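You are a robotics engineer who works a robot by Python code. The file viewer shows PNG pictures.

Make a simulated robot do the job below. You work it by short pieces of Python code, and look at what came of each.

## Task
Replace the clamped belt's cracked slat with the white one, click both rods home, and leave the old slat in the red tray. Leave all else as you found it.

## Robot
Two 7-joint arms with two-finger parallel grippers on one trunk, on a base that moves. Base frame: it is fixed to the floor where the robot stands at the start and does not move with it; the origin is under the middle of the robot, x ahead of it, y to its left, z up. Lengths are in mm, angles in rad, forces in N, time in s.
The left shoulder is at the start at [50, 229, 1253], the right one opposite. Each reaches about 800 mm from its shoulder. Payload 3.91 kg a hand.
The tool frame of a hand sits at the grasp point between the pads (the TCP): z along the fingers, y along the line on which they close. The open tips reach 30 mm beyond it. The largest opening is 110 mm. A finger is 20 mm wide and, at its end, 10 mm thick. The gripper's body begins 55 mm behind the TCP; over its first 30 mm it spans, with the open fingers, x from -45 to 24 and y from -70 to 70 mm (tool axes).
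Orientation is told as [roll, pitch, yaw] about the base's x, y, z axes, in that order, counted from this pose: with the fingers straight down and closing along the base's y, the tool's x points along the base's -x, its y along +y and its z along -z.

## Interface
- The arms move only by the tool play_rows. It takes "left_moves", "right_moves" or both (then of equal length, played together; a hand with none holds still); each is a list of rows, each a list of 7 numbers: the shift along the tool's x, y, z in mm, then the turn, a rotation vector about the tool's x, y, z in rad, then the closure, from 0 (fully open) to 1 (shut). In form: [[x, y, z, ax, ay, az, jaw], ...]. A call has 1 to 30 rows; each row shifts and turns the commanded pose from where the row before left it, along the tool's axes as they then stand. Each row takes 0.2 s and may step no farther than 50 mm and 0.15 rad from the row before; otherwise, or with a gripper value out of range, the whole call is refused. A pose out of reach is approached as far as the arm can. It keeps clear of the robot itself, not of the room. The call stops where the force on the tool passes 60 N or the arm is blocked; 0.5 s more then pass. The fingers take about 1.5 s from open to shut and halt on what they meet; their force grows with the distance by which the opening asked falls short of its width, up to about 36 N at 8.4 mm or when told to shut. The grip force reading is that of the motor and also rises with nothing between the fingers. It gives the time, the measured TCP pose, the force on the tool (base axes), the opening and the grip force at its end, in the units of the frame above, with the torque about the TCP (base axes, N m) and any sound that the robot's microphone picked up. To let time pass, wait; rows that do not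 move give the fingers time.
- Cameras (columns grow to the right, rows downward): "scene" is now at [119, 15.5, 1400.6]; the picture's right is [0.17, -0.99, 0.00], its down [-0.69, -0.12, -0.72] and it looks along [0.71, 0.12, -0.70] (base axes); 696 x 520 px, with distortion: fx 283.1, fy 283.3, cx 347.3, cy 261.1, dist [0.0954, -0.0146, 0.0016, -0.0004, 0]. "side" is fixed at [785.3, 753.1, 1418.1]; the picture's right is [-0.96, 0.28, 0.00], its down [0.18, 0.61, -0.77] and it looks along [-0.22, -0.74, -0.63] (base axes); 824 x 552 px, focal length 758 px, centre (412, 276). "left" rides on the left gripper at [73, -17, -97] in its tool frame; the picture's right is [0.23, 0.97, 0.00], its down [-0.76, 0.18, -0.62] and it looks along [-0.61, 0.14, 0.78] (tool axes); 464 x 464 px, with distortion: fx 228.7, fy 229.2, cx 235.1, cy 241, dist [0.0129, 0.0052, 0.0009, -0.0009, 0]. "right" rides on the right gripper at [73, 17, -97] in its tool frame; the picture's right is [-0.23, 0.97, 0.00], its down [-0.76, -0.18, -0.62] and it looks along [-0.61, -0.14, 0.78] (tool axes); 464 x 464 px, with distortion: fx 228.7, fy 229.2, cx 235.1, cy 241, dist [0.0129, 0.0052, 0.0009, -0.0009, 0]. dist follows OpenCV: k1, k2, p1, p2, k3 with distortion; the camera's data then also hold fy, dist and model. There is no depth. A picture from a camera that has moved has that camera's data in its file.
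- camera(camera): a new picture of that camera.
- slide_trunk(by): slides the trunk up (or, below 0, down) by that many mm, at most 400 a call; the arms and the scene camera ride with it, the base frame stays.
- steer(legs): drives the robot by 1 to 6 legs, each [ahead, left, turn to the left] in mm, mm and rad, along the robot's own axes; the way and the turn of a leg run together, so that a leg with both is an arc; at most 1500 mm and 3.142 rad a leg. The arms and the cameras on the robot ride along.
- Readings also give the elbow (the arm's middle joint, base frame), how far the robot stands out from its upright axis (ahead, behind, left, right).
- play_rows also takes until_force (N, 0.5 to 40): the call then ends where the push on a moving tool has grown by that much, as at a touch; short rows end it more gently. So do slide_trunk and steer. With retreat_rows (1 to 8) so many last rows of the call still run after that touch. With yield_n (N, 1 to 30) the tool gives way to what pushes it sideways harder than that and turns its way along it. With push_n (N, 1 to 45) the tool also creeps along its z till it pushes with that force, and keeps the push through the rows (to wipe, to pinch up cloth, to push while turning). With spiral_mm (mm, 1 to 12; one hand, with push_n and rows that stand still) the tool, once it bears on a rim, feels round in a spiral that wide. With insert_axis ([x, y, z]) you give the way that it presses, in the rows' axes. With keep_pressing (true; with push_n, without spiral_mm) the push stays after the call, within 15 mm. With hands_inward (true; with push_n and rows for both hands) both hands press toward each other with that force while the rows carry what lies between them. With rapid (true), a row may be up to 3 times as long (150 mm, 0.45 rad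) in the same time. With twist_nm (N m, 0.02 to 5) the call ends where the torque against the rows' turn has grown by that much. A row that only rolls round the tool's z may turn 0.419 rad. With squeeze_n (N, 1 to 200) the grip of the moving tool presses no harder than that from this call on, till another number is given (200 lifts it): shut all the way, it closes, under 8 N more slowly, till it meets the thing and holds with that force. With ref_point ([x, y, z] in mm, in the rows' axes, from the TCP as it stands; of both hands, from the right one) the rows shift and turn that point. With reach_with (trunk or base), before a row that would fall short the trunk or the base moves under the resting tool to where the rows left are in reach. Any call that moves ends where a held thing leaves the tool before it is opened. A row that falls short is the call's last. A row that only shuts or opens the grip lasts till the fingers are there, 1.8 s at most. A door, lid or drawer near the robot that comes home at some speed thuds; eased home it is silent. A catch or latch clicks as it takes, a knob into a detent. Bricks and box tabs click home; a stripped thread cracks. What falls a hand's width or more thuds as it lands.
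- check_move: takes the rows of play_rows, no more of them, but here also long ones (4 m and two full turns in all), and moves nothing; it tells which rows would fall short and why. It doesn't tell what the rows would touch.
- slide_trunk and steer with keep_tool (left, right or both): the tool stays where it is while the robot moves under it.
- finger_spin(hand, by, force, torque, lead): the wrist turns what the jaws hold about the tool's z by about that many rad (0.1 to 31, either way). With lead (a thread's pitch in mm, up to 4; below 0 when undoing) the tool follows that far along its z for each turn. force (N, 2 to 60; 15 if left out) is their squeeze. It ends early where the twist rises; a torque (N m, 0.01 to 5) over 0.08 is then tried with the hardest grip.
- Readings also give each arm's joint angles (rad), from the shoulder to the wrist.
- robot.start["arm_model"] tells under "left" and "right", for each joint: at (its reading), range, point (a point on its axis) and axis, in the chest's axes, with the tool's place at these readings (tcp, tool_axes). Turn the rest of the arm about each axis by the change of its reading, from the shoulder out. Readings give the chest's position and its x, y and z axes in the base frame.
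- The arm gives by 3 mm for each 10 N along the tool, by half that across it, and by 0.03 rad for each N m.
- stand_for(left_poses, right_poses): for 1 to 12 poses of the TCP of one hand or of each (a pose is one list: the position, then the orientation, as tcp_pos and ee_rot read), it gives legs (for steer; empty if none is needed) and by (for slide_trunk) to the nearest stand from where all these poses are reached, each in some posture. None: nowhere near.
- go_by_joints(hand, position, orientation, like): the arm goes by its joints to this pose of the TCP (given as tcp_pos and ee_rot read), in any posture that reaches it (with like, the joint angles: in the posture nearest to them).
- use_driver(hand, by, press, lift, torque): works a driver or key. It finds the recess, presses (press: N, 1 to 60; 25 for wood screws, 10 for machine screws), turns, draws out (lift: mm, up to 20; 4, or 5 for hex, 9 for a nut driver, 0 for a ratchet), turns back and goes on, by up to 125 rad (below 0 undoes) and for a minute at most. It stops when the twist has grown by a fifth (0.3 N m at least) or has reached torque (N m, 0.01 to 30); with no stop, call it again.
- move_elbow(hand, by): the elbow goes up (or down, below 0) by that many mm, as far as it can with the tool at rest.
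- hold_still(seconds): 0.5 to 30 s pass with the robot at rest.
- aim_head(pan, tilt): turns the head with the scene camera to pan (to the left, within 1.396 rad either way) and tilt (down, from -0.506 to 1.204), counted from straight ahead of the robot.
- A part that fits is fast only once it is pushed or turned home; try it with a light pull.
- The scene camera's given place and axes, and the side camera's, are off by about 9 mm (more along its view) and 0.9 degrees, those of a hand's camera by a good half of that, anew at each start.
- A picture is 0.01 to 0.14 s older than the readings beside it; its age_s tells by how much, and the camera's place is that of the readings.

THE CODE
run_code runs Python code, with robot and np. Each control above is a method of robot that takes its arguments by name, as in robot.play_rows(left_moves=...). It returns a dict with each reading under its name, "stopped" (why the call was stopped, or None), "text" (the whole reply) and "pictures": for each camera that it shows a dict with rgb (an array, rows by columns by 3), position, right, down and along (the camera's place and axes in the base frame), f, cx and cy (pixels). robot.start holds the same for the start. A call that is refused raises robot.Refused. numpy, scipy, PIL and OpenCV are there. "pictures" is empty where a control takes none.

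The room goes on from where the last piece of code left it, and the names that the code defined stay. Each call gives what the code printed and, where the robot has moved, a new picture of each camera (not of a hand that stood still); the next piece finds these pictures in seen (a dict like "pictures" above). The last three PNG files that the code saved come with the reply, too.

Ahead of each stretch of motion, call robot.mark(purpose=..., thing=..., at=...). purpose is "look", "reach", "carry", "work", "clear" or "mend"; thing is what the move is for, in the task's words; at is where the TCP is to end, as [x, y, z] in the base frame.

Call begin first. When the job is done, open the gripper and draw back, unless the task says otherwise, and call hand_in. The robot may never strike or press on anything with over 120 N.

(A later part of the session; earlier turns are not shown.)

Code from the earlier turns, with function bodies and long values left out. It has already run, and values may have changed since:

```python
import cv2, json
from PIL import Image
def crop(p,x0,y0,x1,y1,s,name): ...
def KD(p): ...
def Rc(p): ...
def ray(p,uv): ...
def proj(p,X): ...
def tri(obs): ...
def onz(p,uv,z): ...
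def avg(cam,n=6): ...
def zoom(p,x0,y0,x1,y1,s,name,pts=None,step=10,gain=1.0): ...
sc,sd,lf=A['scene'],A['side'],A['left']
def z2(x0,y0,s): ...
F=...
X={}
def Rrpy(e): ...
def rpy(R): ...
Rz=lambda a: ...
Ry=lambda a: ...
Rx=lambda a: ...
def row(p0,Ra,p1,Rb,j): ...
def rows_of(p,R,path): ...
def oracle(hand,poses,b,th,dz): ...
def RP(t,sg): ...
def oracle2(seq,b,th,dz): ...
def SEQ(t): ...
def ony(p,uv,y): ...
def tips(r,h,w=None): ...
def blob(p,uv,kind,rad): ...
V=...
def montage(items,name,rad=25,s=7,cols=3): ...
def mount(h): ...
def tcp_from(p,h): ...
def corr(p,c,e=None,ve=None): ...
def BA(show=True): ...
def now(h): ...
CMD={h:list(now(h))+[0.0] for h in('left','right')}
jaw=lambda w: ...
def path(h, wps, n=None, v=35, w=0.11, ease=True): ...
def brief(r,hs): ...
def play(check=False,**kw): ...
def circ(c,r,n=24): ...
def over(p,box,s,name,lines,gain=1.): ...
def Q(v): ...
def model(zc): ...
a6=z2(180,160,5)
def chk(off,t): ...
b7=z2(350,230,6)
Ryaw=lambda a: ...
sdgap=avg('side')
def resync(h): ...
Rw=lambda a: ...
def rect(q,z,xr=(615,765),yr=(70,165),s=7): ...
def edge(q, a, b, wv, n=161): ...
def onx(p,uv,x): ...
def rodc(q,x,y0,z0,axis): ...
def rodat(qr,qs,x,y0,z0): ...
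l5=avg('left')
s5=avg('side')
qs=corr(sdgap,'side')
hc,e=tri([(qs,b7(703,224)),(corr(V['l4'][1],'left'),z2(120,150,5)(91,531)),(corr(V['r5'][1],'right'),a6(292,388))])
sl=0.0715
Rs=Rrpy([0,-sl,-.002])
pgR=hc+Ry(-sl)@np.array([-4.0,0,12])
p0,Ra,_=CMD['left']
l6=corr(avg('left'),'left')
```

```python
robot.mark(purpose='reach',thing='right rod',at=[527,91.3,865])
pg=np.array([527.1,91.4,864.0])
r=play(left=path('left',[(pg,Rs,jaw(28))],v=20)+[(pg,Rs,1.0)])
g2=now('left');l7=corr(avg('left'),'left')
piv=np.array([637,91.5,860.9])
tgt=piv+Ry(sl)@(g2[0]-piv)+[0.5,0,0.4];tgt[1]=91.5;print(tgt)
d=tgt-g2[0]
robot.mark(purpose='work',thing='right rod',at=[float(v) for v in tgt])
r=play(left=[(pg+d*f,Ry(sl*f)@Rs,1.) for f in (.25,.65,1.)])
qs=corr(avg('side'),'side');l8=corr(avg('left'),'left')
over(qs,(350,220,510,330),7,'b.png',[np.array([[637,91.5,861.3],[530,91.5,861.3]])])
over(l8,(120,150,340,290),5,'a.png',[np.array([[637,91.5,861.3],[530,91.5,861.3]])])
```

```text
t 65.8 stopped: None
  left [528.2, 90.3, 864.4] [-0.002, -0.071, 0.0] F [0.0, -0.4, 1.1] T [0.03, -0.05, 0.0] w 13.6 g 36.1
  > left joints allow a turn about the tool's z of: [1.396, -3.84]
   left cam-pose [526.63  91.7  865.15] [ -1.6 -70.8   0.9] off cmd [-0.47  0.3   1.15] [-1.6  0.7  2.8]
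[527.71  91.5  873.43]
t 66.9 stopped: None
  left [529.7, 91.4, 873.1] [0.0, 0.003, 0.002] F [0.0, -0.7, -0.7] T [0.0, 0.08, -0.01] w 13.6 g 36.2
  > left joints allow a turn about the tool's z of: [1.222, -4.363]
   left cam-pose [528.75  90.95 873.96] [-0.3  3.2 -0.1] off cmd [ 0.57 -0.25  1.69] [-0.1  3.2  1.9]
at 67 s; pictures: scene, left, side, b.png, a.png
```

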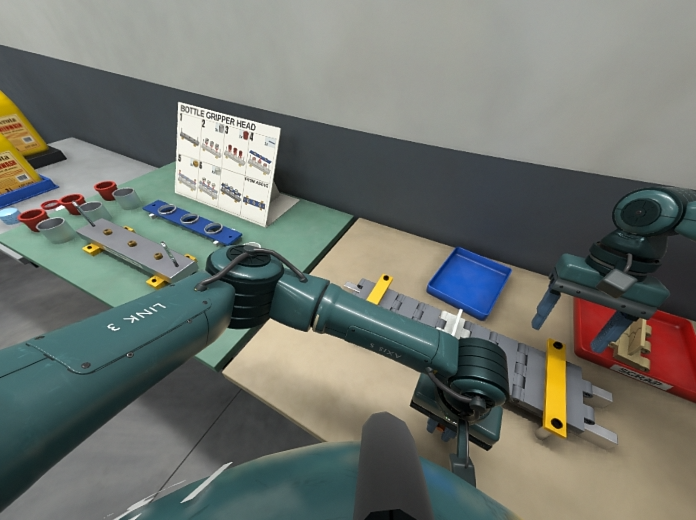

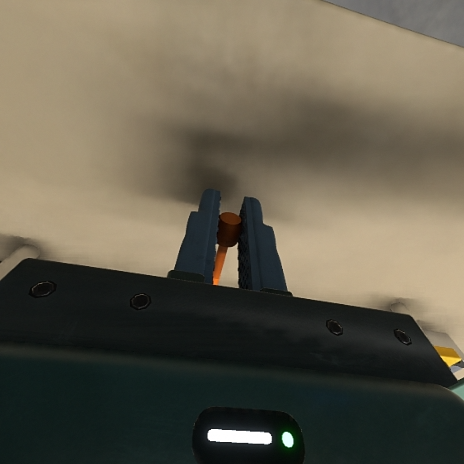

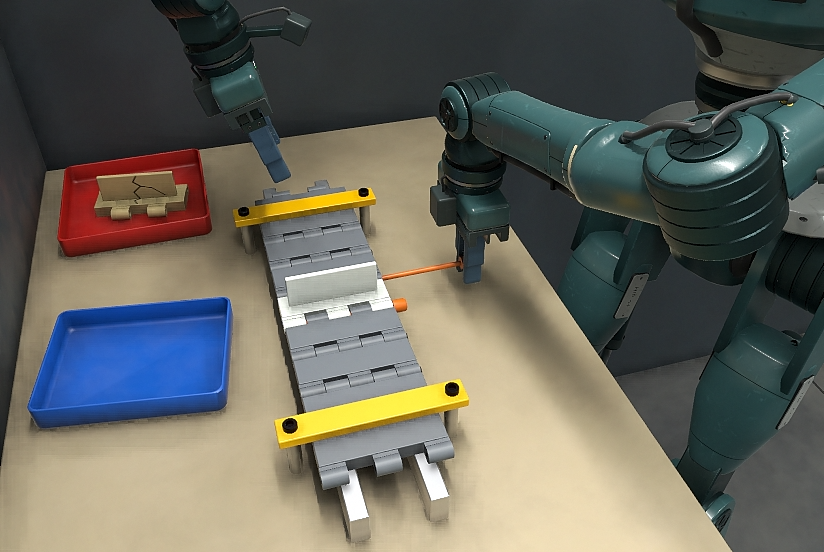

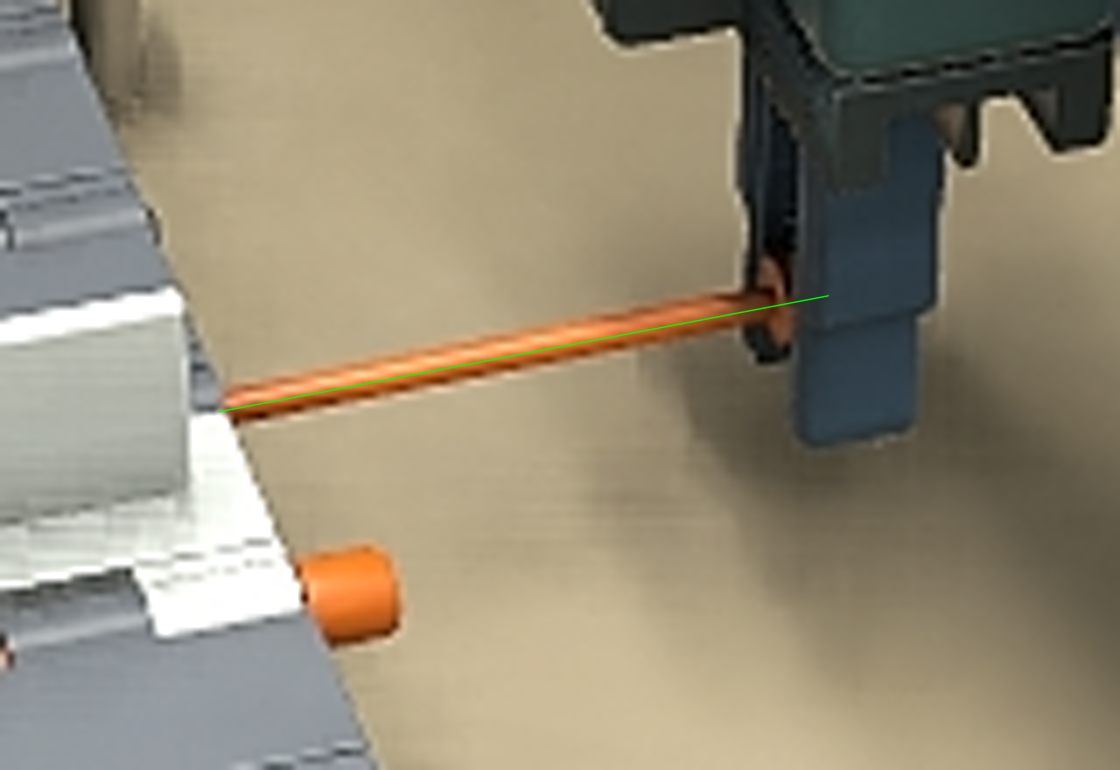

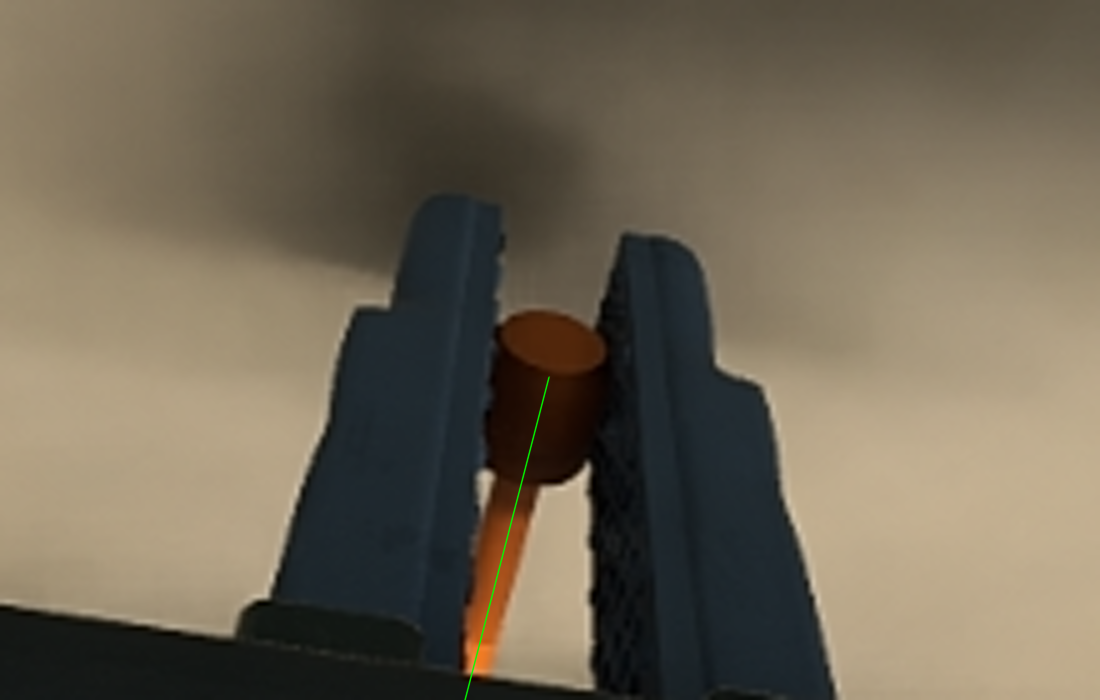

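```python
p0,Ra,_=CMD['left']
robot.mark(purpose='work',thing='right rod',at=[614,91.5,873])
r=play(left=[(p0+[d,.1,-.2+.7*d/86],Ra,1.) for d in [2,5]+list(range(9,85,5))+[86.5]],until_force=8)
```

```text
t 71.2 stopped: None
  left [615.3, 92.5, 872.1] [0.0, 0.003, 0.0] F [-1.7, -0.2, -4.0] T [0.0, 0.14, 0.03] w 13.6 g 36.3
  > left joints allow a turn about the tool's z of: [0.873, -5.411]
   left cam-pose [614.81  91.46 872.84] [-0.2  5.  -1.4] off cmd [0.12 0.16 0.06] [-0.   5.   0.6]
at 71 s; pictures: scene, left, side
```

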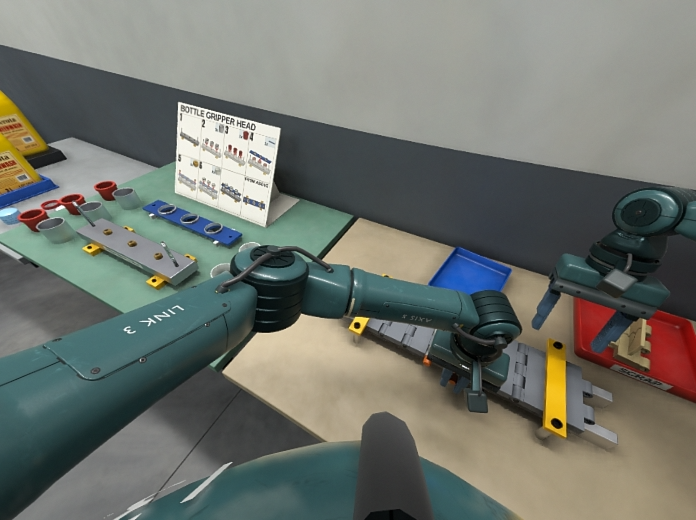

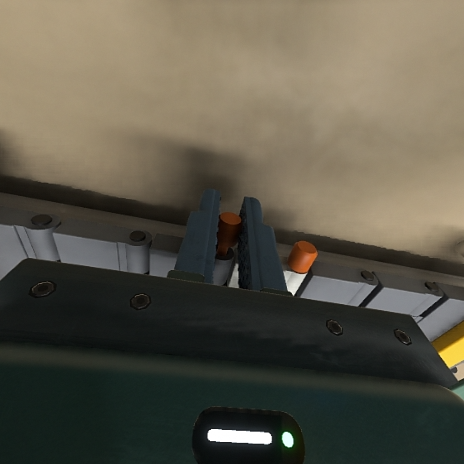

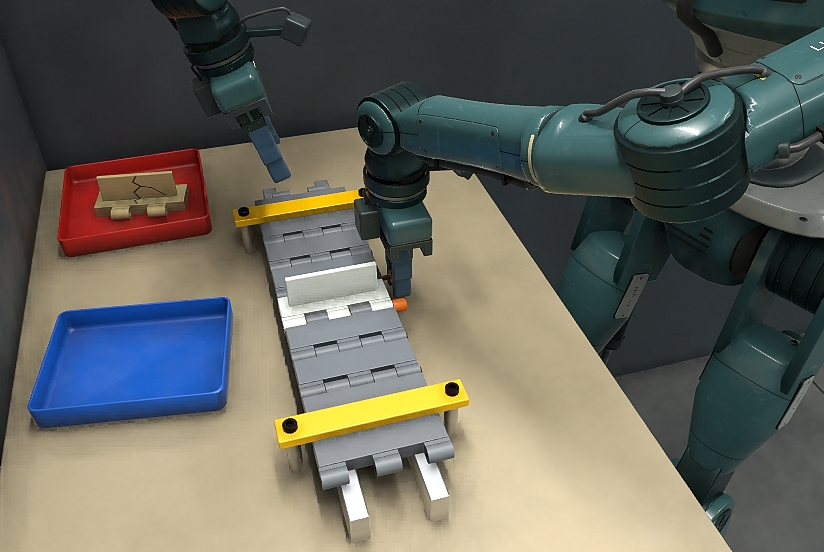

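```python
p0,Ra,_=CMD['left']
robot.mark(purpose='work',thing='right rod',at=[625,91.5,872.5])
r=play(left=[(p0+[d,0,-1.0],Ra,1.) for d in (3,6,8,10,11.5,13,14,15,15.7)],until_force=28)
```

```text
t 73.2 stopped: None
  left [626.4, 91.8, 871.4] [0.002, 0.005, 0.002] F [-14.3, 4.0, 1.9] T [-0.03, -0.06, 0.03] w 13.6 g 36.0
  > left joints allow a turn about the tool's z of: [0.873, -5.236]
  > heard: snap
   left cam-pose [624.97  90.9  872.11] [ 4.7  6.5 -1.9] off cmd [-5.42 -0.4   0.33] [4.8 6.5 0.1]
at 73 s; pictures: scene, left, side
```

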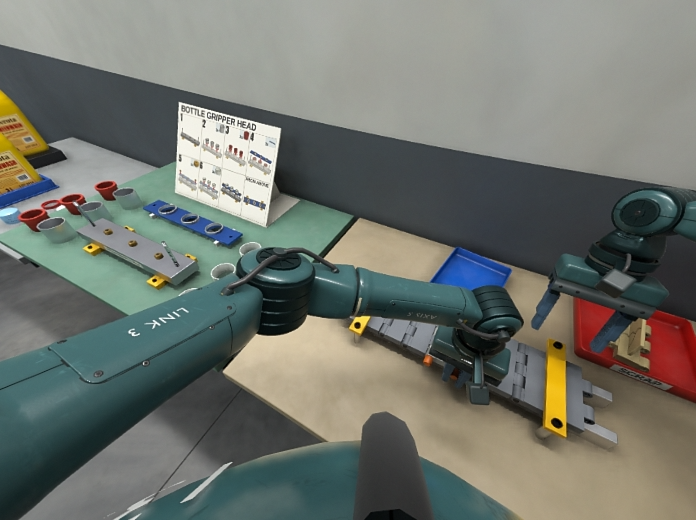

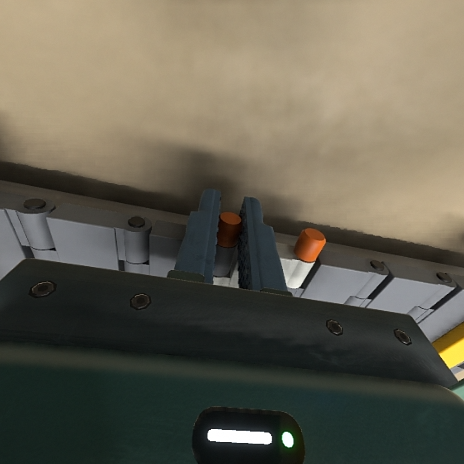

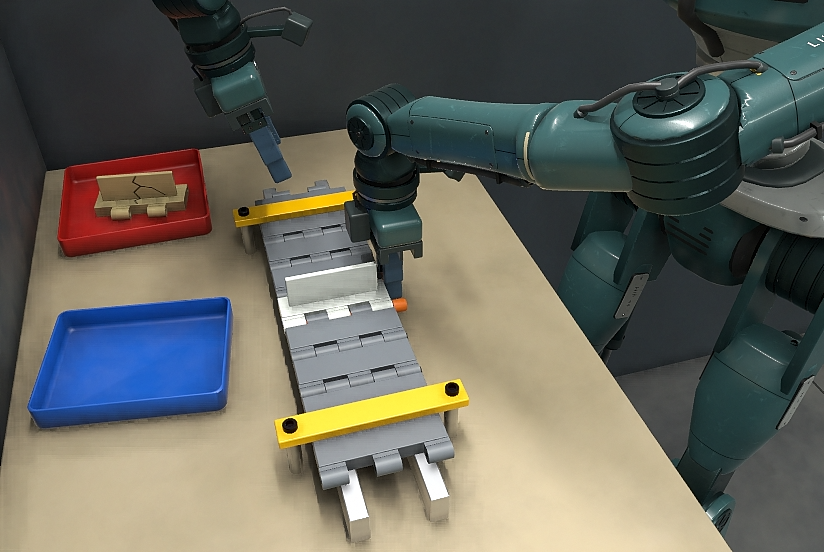

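```python
p0,Ra,_=CMD['left'];print(p0)
robot.mark(purpose='work',thing='right rod',at=[624,91.5,872.5])
r=play(left=[(np.array([x,p0[1]+.2,p0[2]+.2]),Ra,1.) for x in (627.5,625,623.7,623.7,623.7)])
```

```text
[630.39  91.3  871.78]
t 74.3 stopped: None
  left [626.4, 91.8, 871.4] [0.0, 0.001, 0.002] F [2.9, 0.4, -0.3] T [0.07, 0.11, -0.01] w 13.6 g 36.1
  > left_mean force: [2.18, 1.05, -0.74]
  > right_mean force: [0.29, 0.07, -0.05]
  > left joints allow a turn about the tool's z of: [0.873, -5.411]
   left cam-pose [624.56  90.95 872.54] [-0.7  2.1  0.5] off cmd [ 0.86 -0.55  0.56] [-0.6  2.1  2.5]
at 74 s; pictures: scene, side
```

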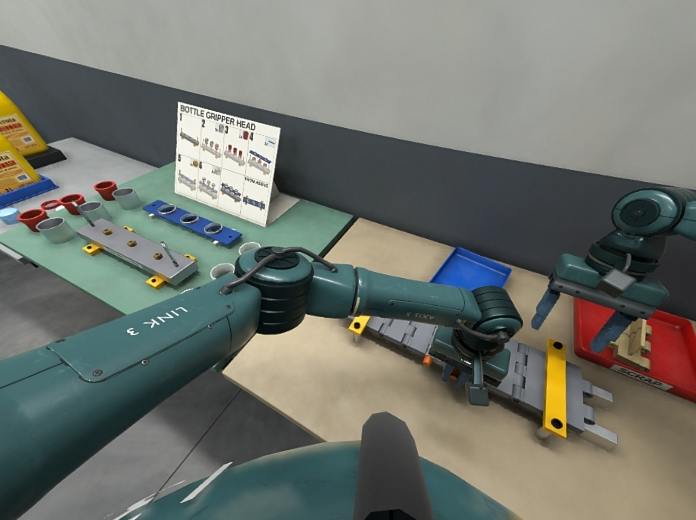

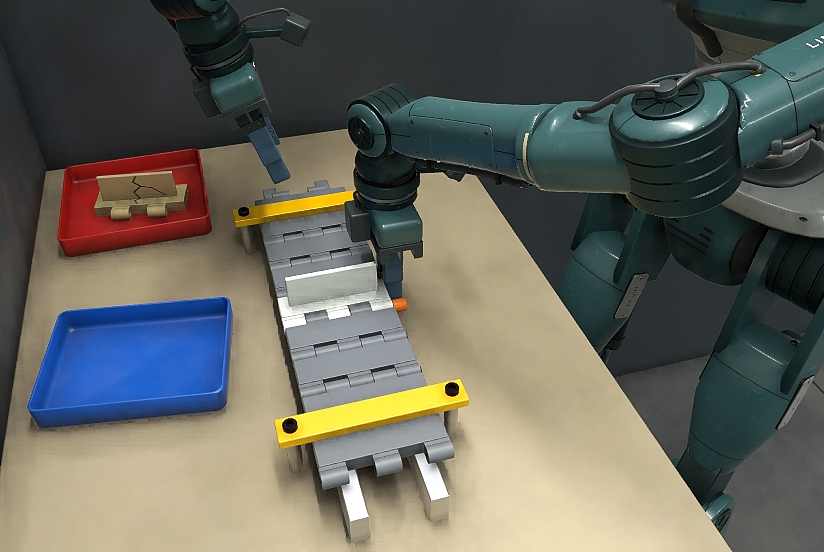

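```python
p0,Ra,_=CMD['left'];pr0,Rr,_=CMD['right']
robot.mark(purpose='clear',thing='right rod',at=[555,190,1010])
CMD['left'][2]=jaw(32)
r=play(left=[(p0,Ra,jaw(32))])
r=play(left=path('left',[([612,91.5,920],Ra,jaw(36)),([555,190,1010],Ra,0.)],n=9),right=path('right',[([690,-80,1035],Rr,0.)],n=9))
sf=avg('side');lf2=corr(avg('left'),'left')
for k in('headL','headR'):
    uv=F[k]['side'];print(k,np.array(blob(sf,uv,'or',12))-np.array(blob(sd,uv,'or',12)))
im=np.vstack([cv2.resize(p['rgb'][250:335,265:415],None,fx=7,fy=7,interpolation=cv2.INTER_CUBIC) for p in(sd,sf)]);Image.fromarray(im).save('a.png')
zoom(lf2,80,150,280,290,5,'b.png')
```

```text
t 74.9 stopped: None
  left [626.0, 89.1, 871.3] [0.0, 0.001, 0.002] F [0.4, -1.1, -0.4] T [-0.02, -0.01, 0.0] w 32.7 g 0.1
  > left_mean force: [0.99, 0.15, -0.62]
  > right_mean force: [-0.01, 0.18, -0.04]
  > left joints allow a turn about the tool's z of: [0.873, -5.411]
   left cam-pose [623.55  90.45 872.34] [0.6 0.9 1.5] off cmd [-0.15 -1.05  0.37] [0.7 0.9 3.5]
t 77.2 stopped: None
  left [554.3, 190.2, 1010.5] [-0.003, -0.006, -0.003] F [-0.2, -0.2, 0.1] T [0.01, -0.01, -0.01] w 110.0 g 0.1
  right [691.0, -81.6, 1035.9] [0.003, 0.292, -0.002] F [0.0, -0.2, -0.2] T [0.01, -0.01, 0.03] w 108.1 g 0.2
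  > left joints allow a turn about the tool's z of: [1.047, -4.887]
  > right joints allow a turn about the tool's z of: [2.094, -3.84]
   left cam-pose [ 554.01  190.38 1011.3 ] [-2.4 -4.7  0.4] off cmd [-0.99  0.38  1.3 ] [-2.2 -4.7  2.4]
   right cam-pose [ 690.55  -80.71 1035.34] [  0.7 295.3  -2.3] off cmd [ 0.55 -0.71  0.34] [ 2.5 -2.6 -1.3]
headL [-0.17 -0.08]
headR [-0.09 -0.04]
at 77 s; pictures: scene, right, left, side, a.png, b.png
```

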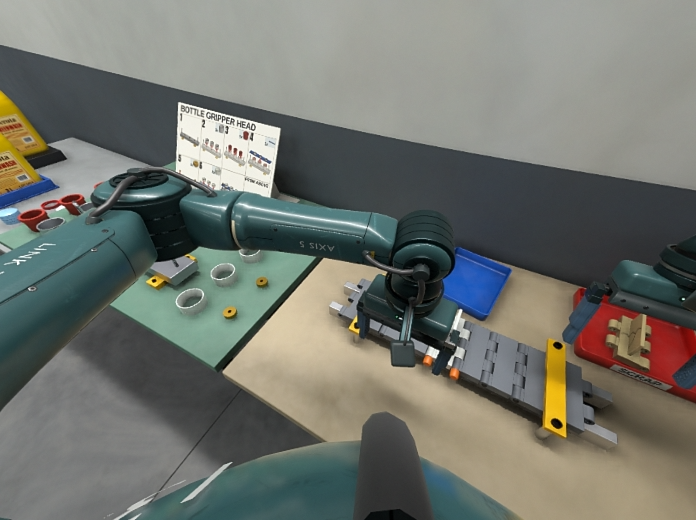

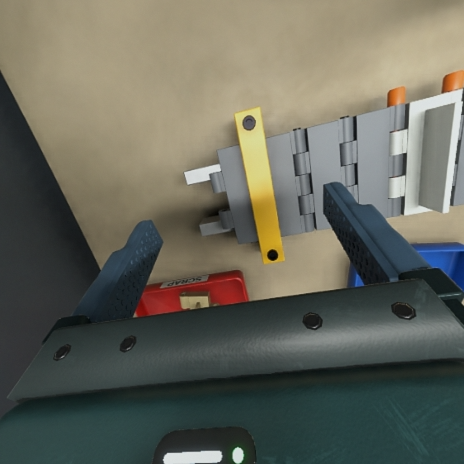

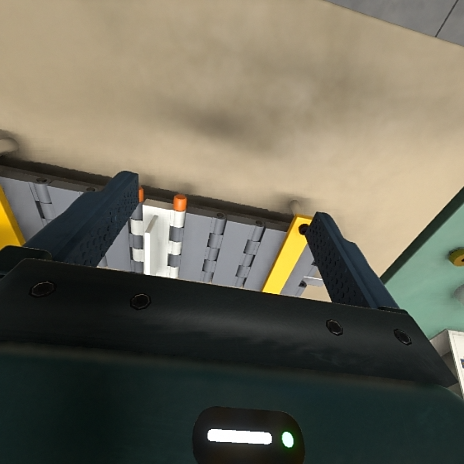

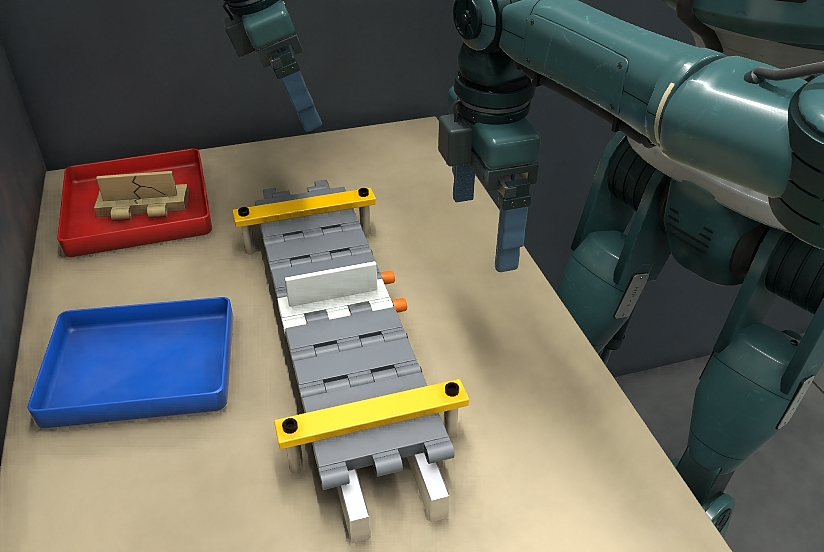

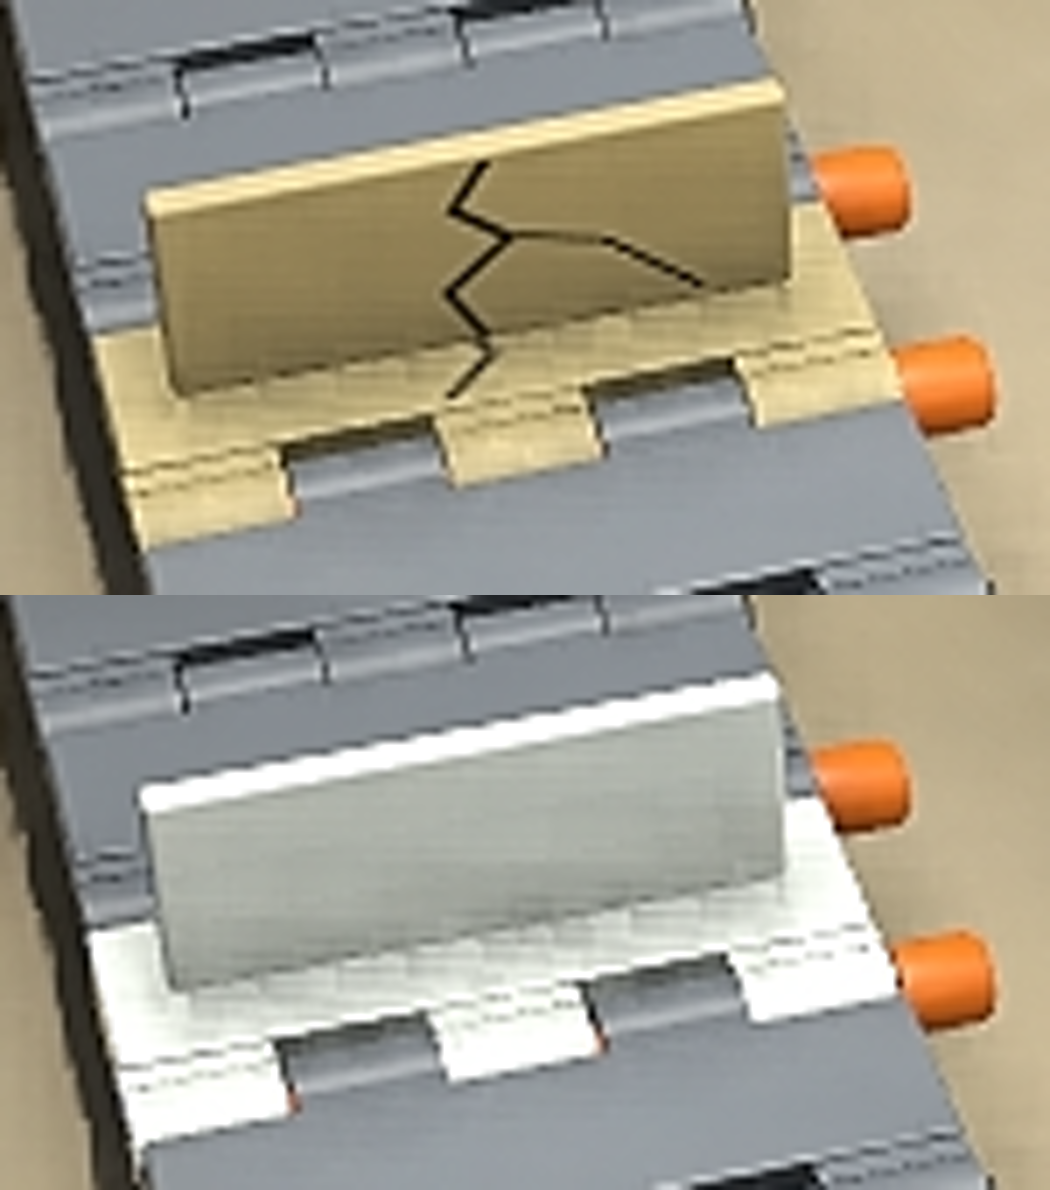

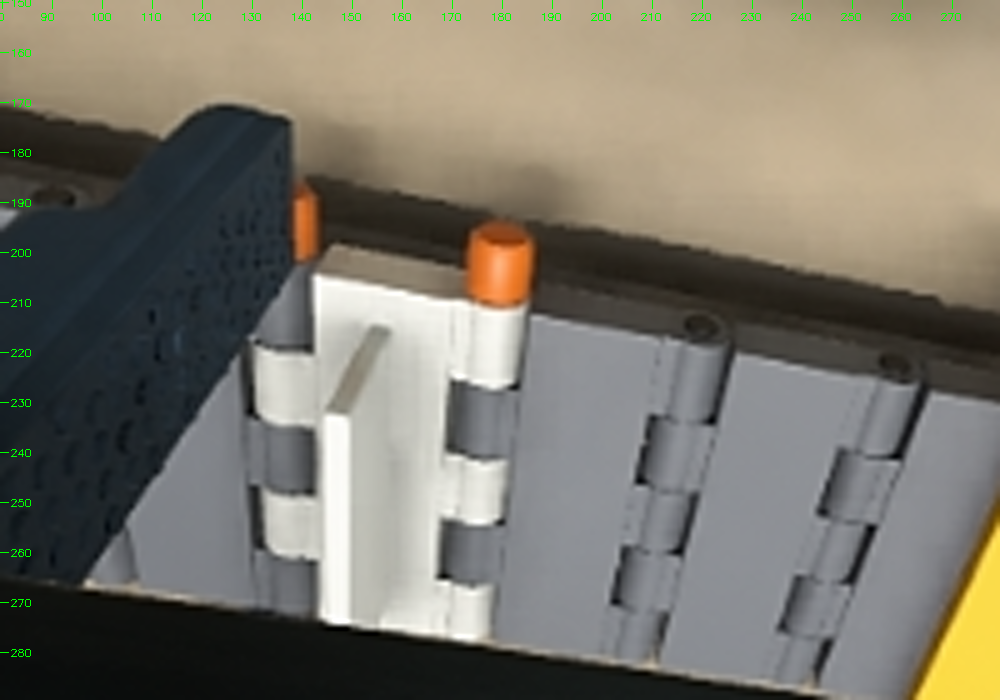

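Request:
hand_in()

```text
Handed in.
```

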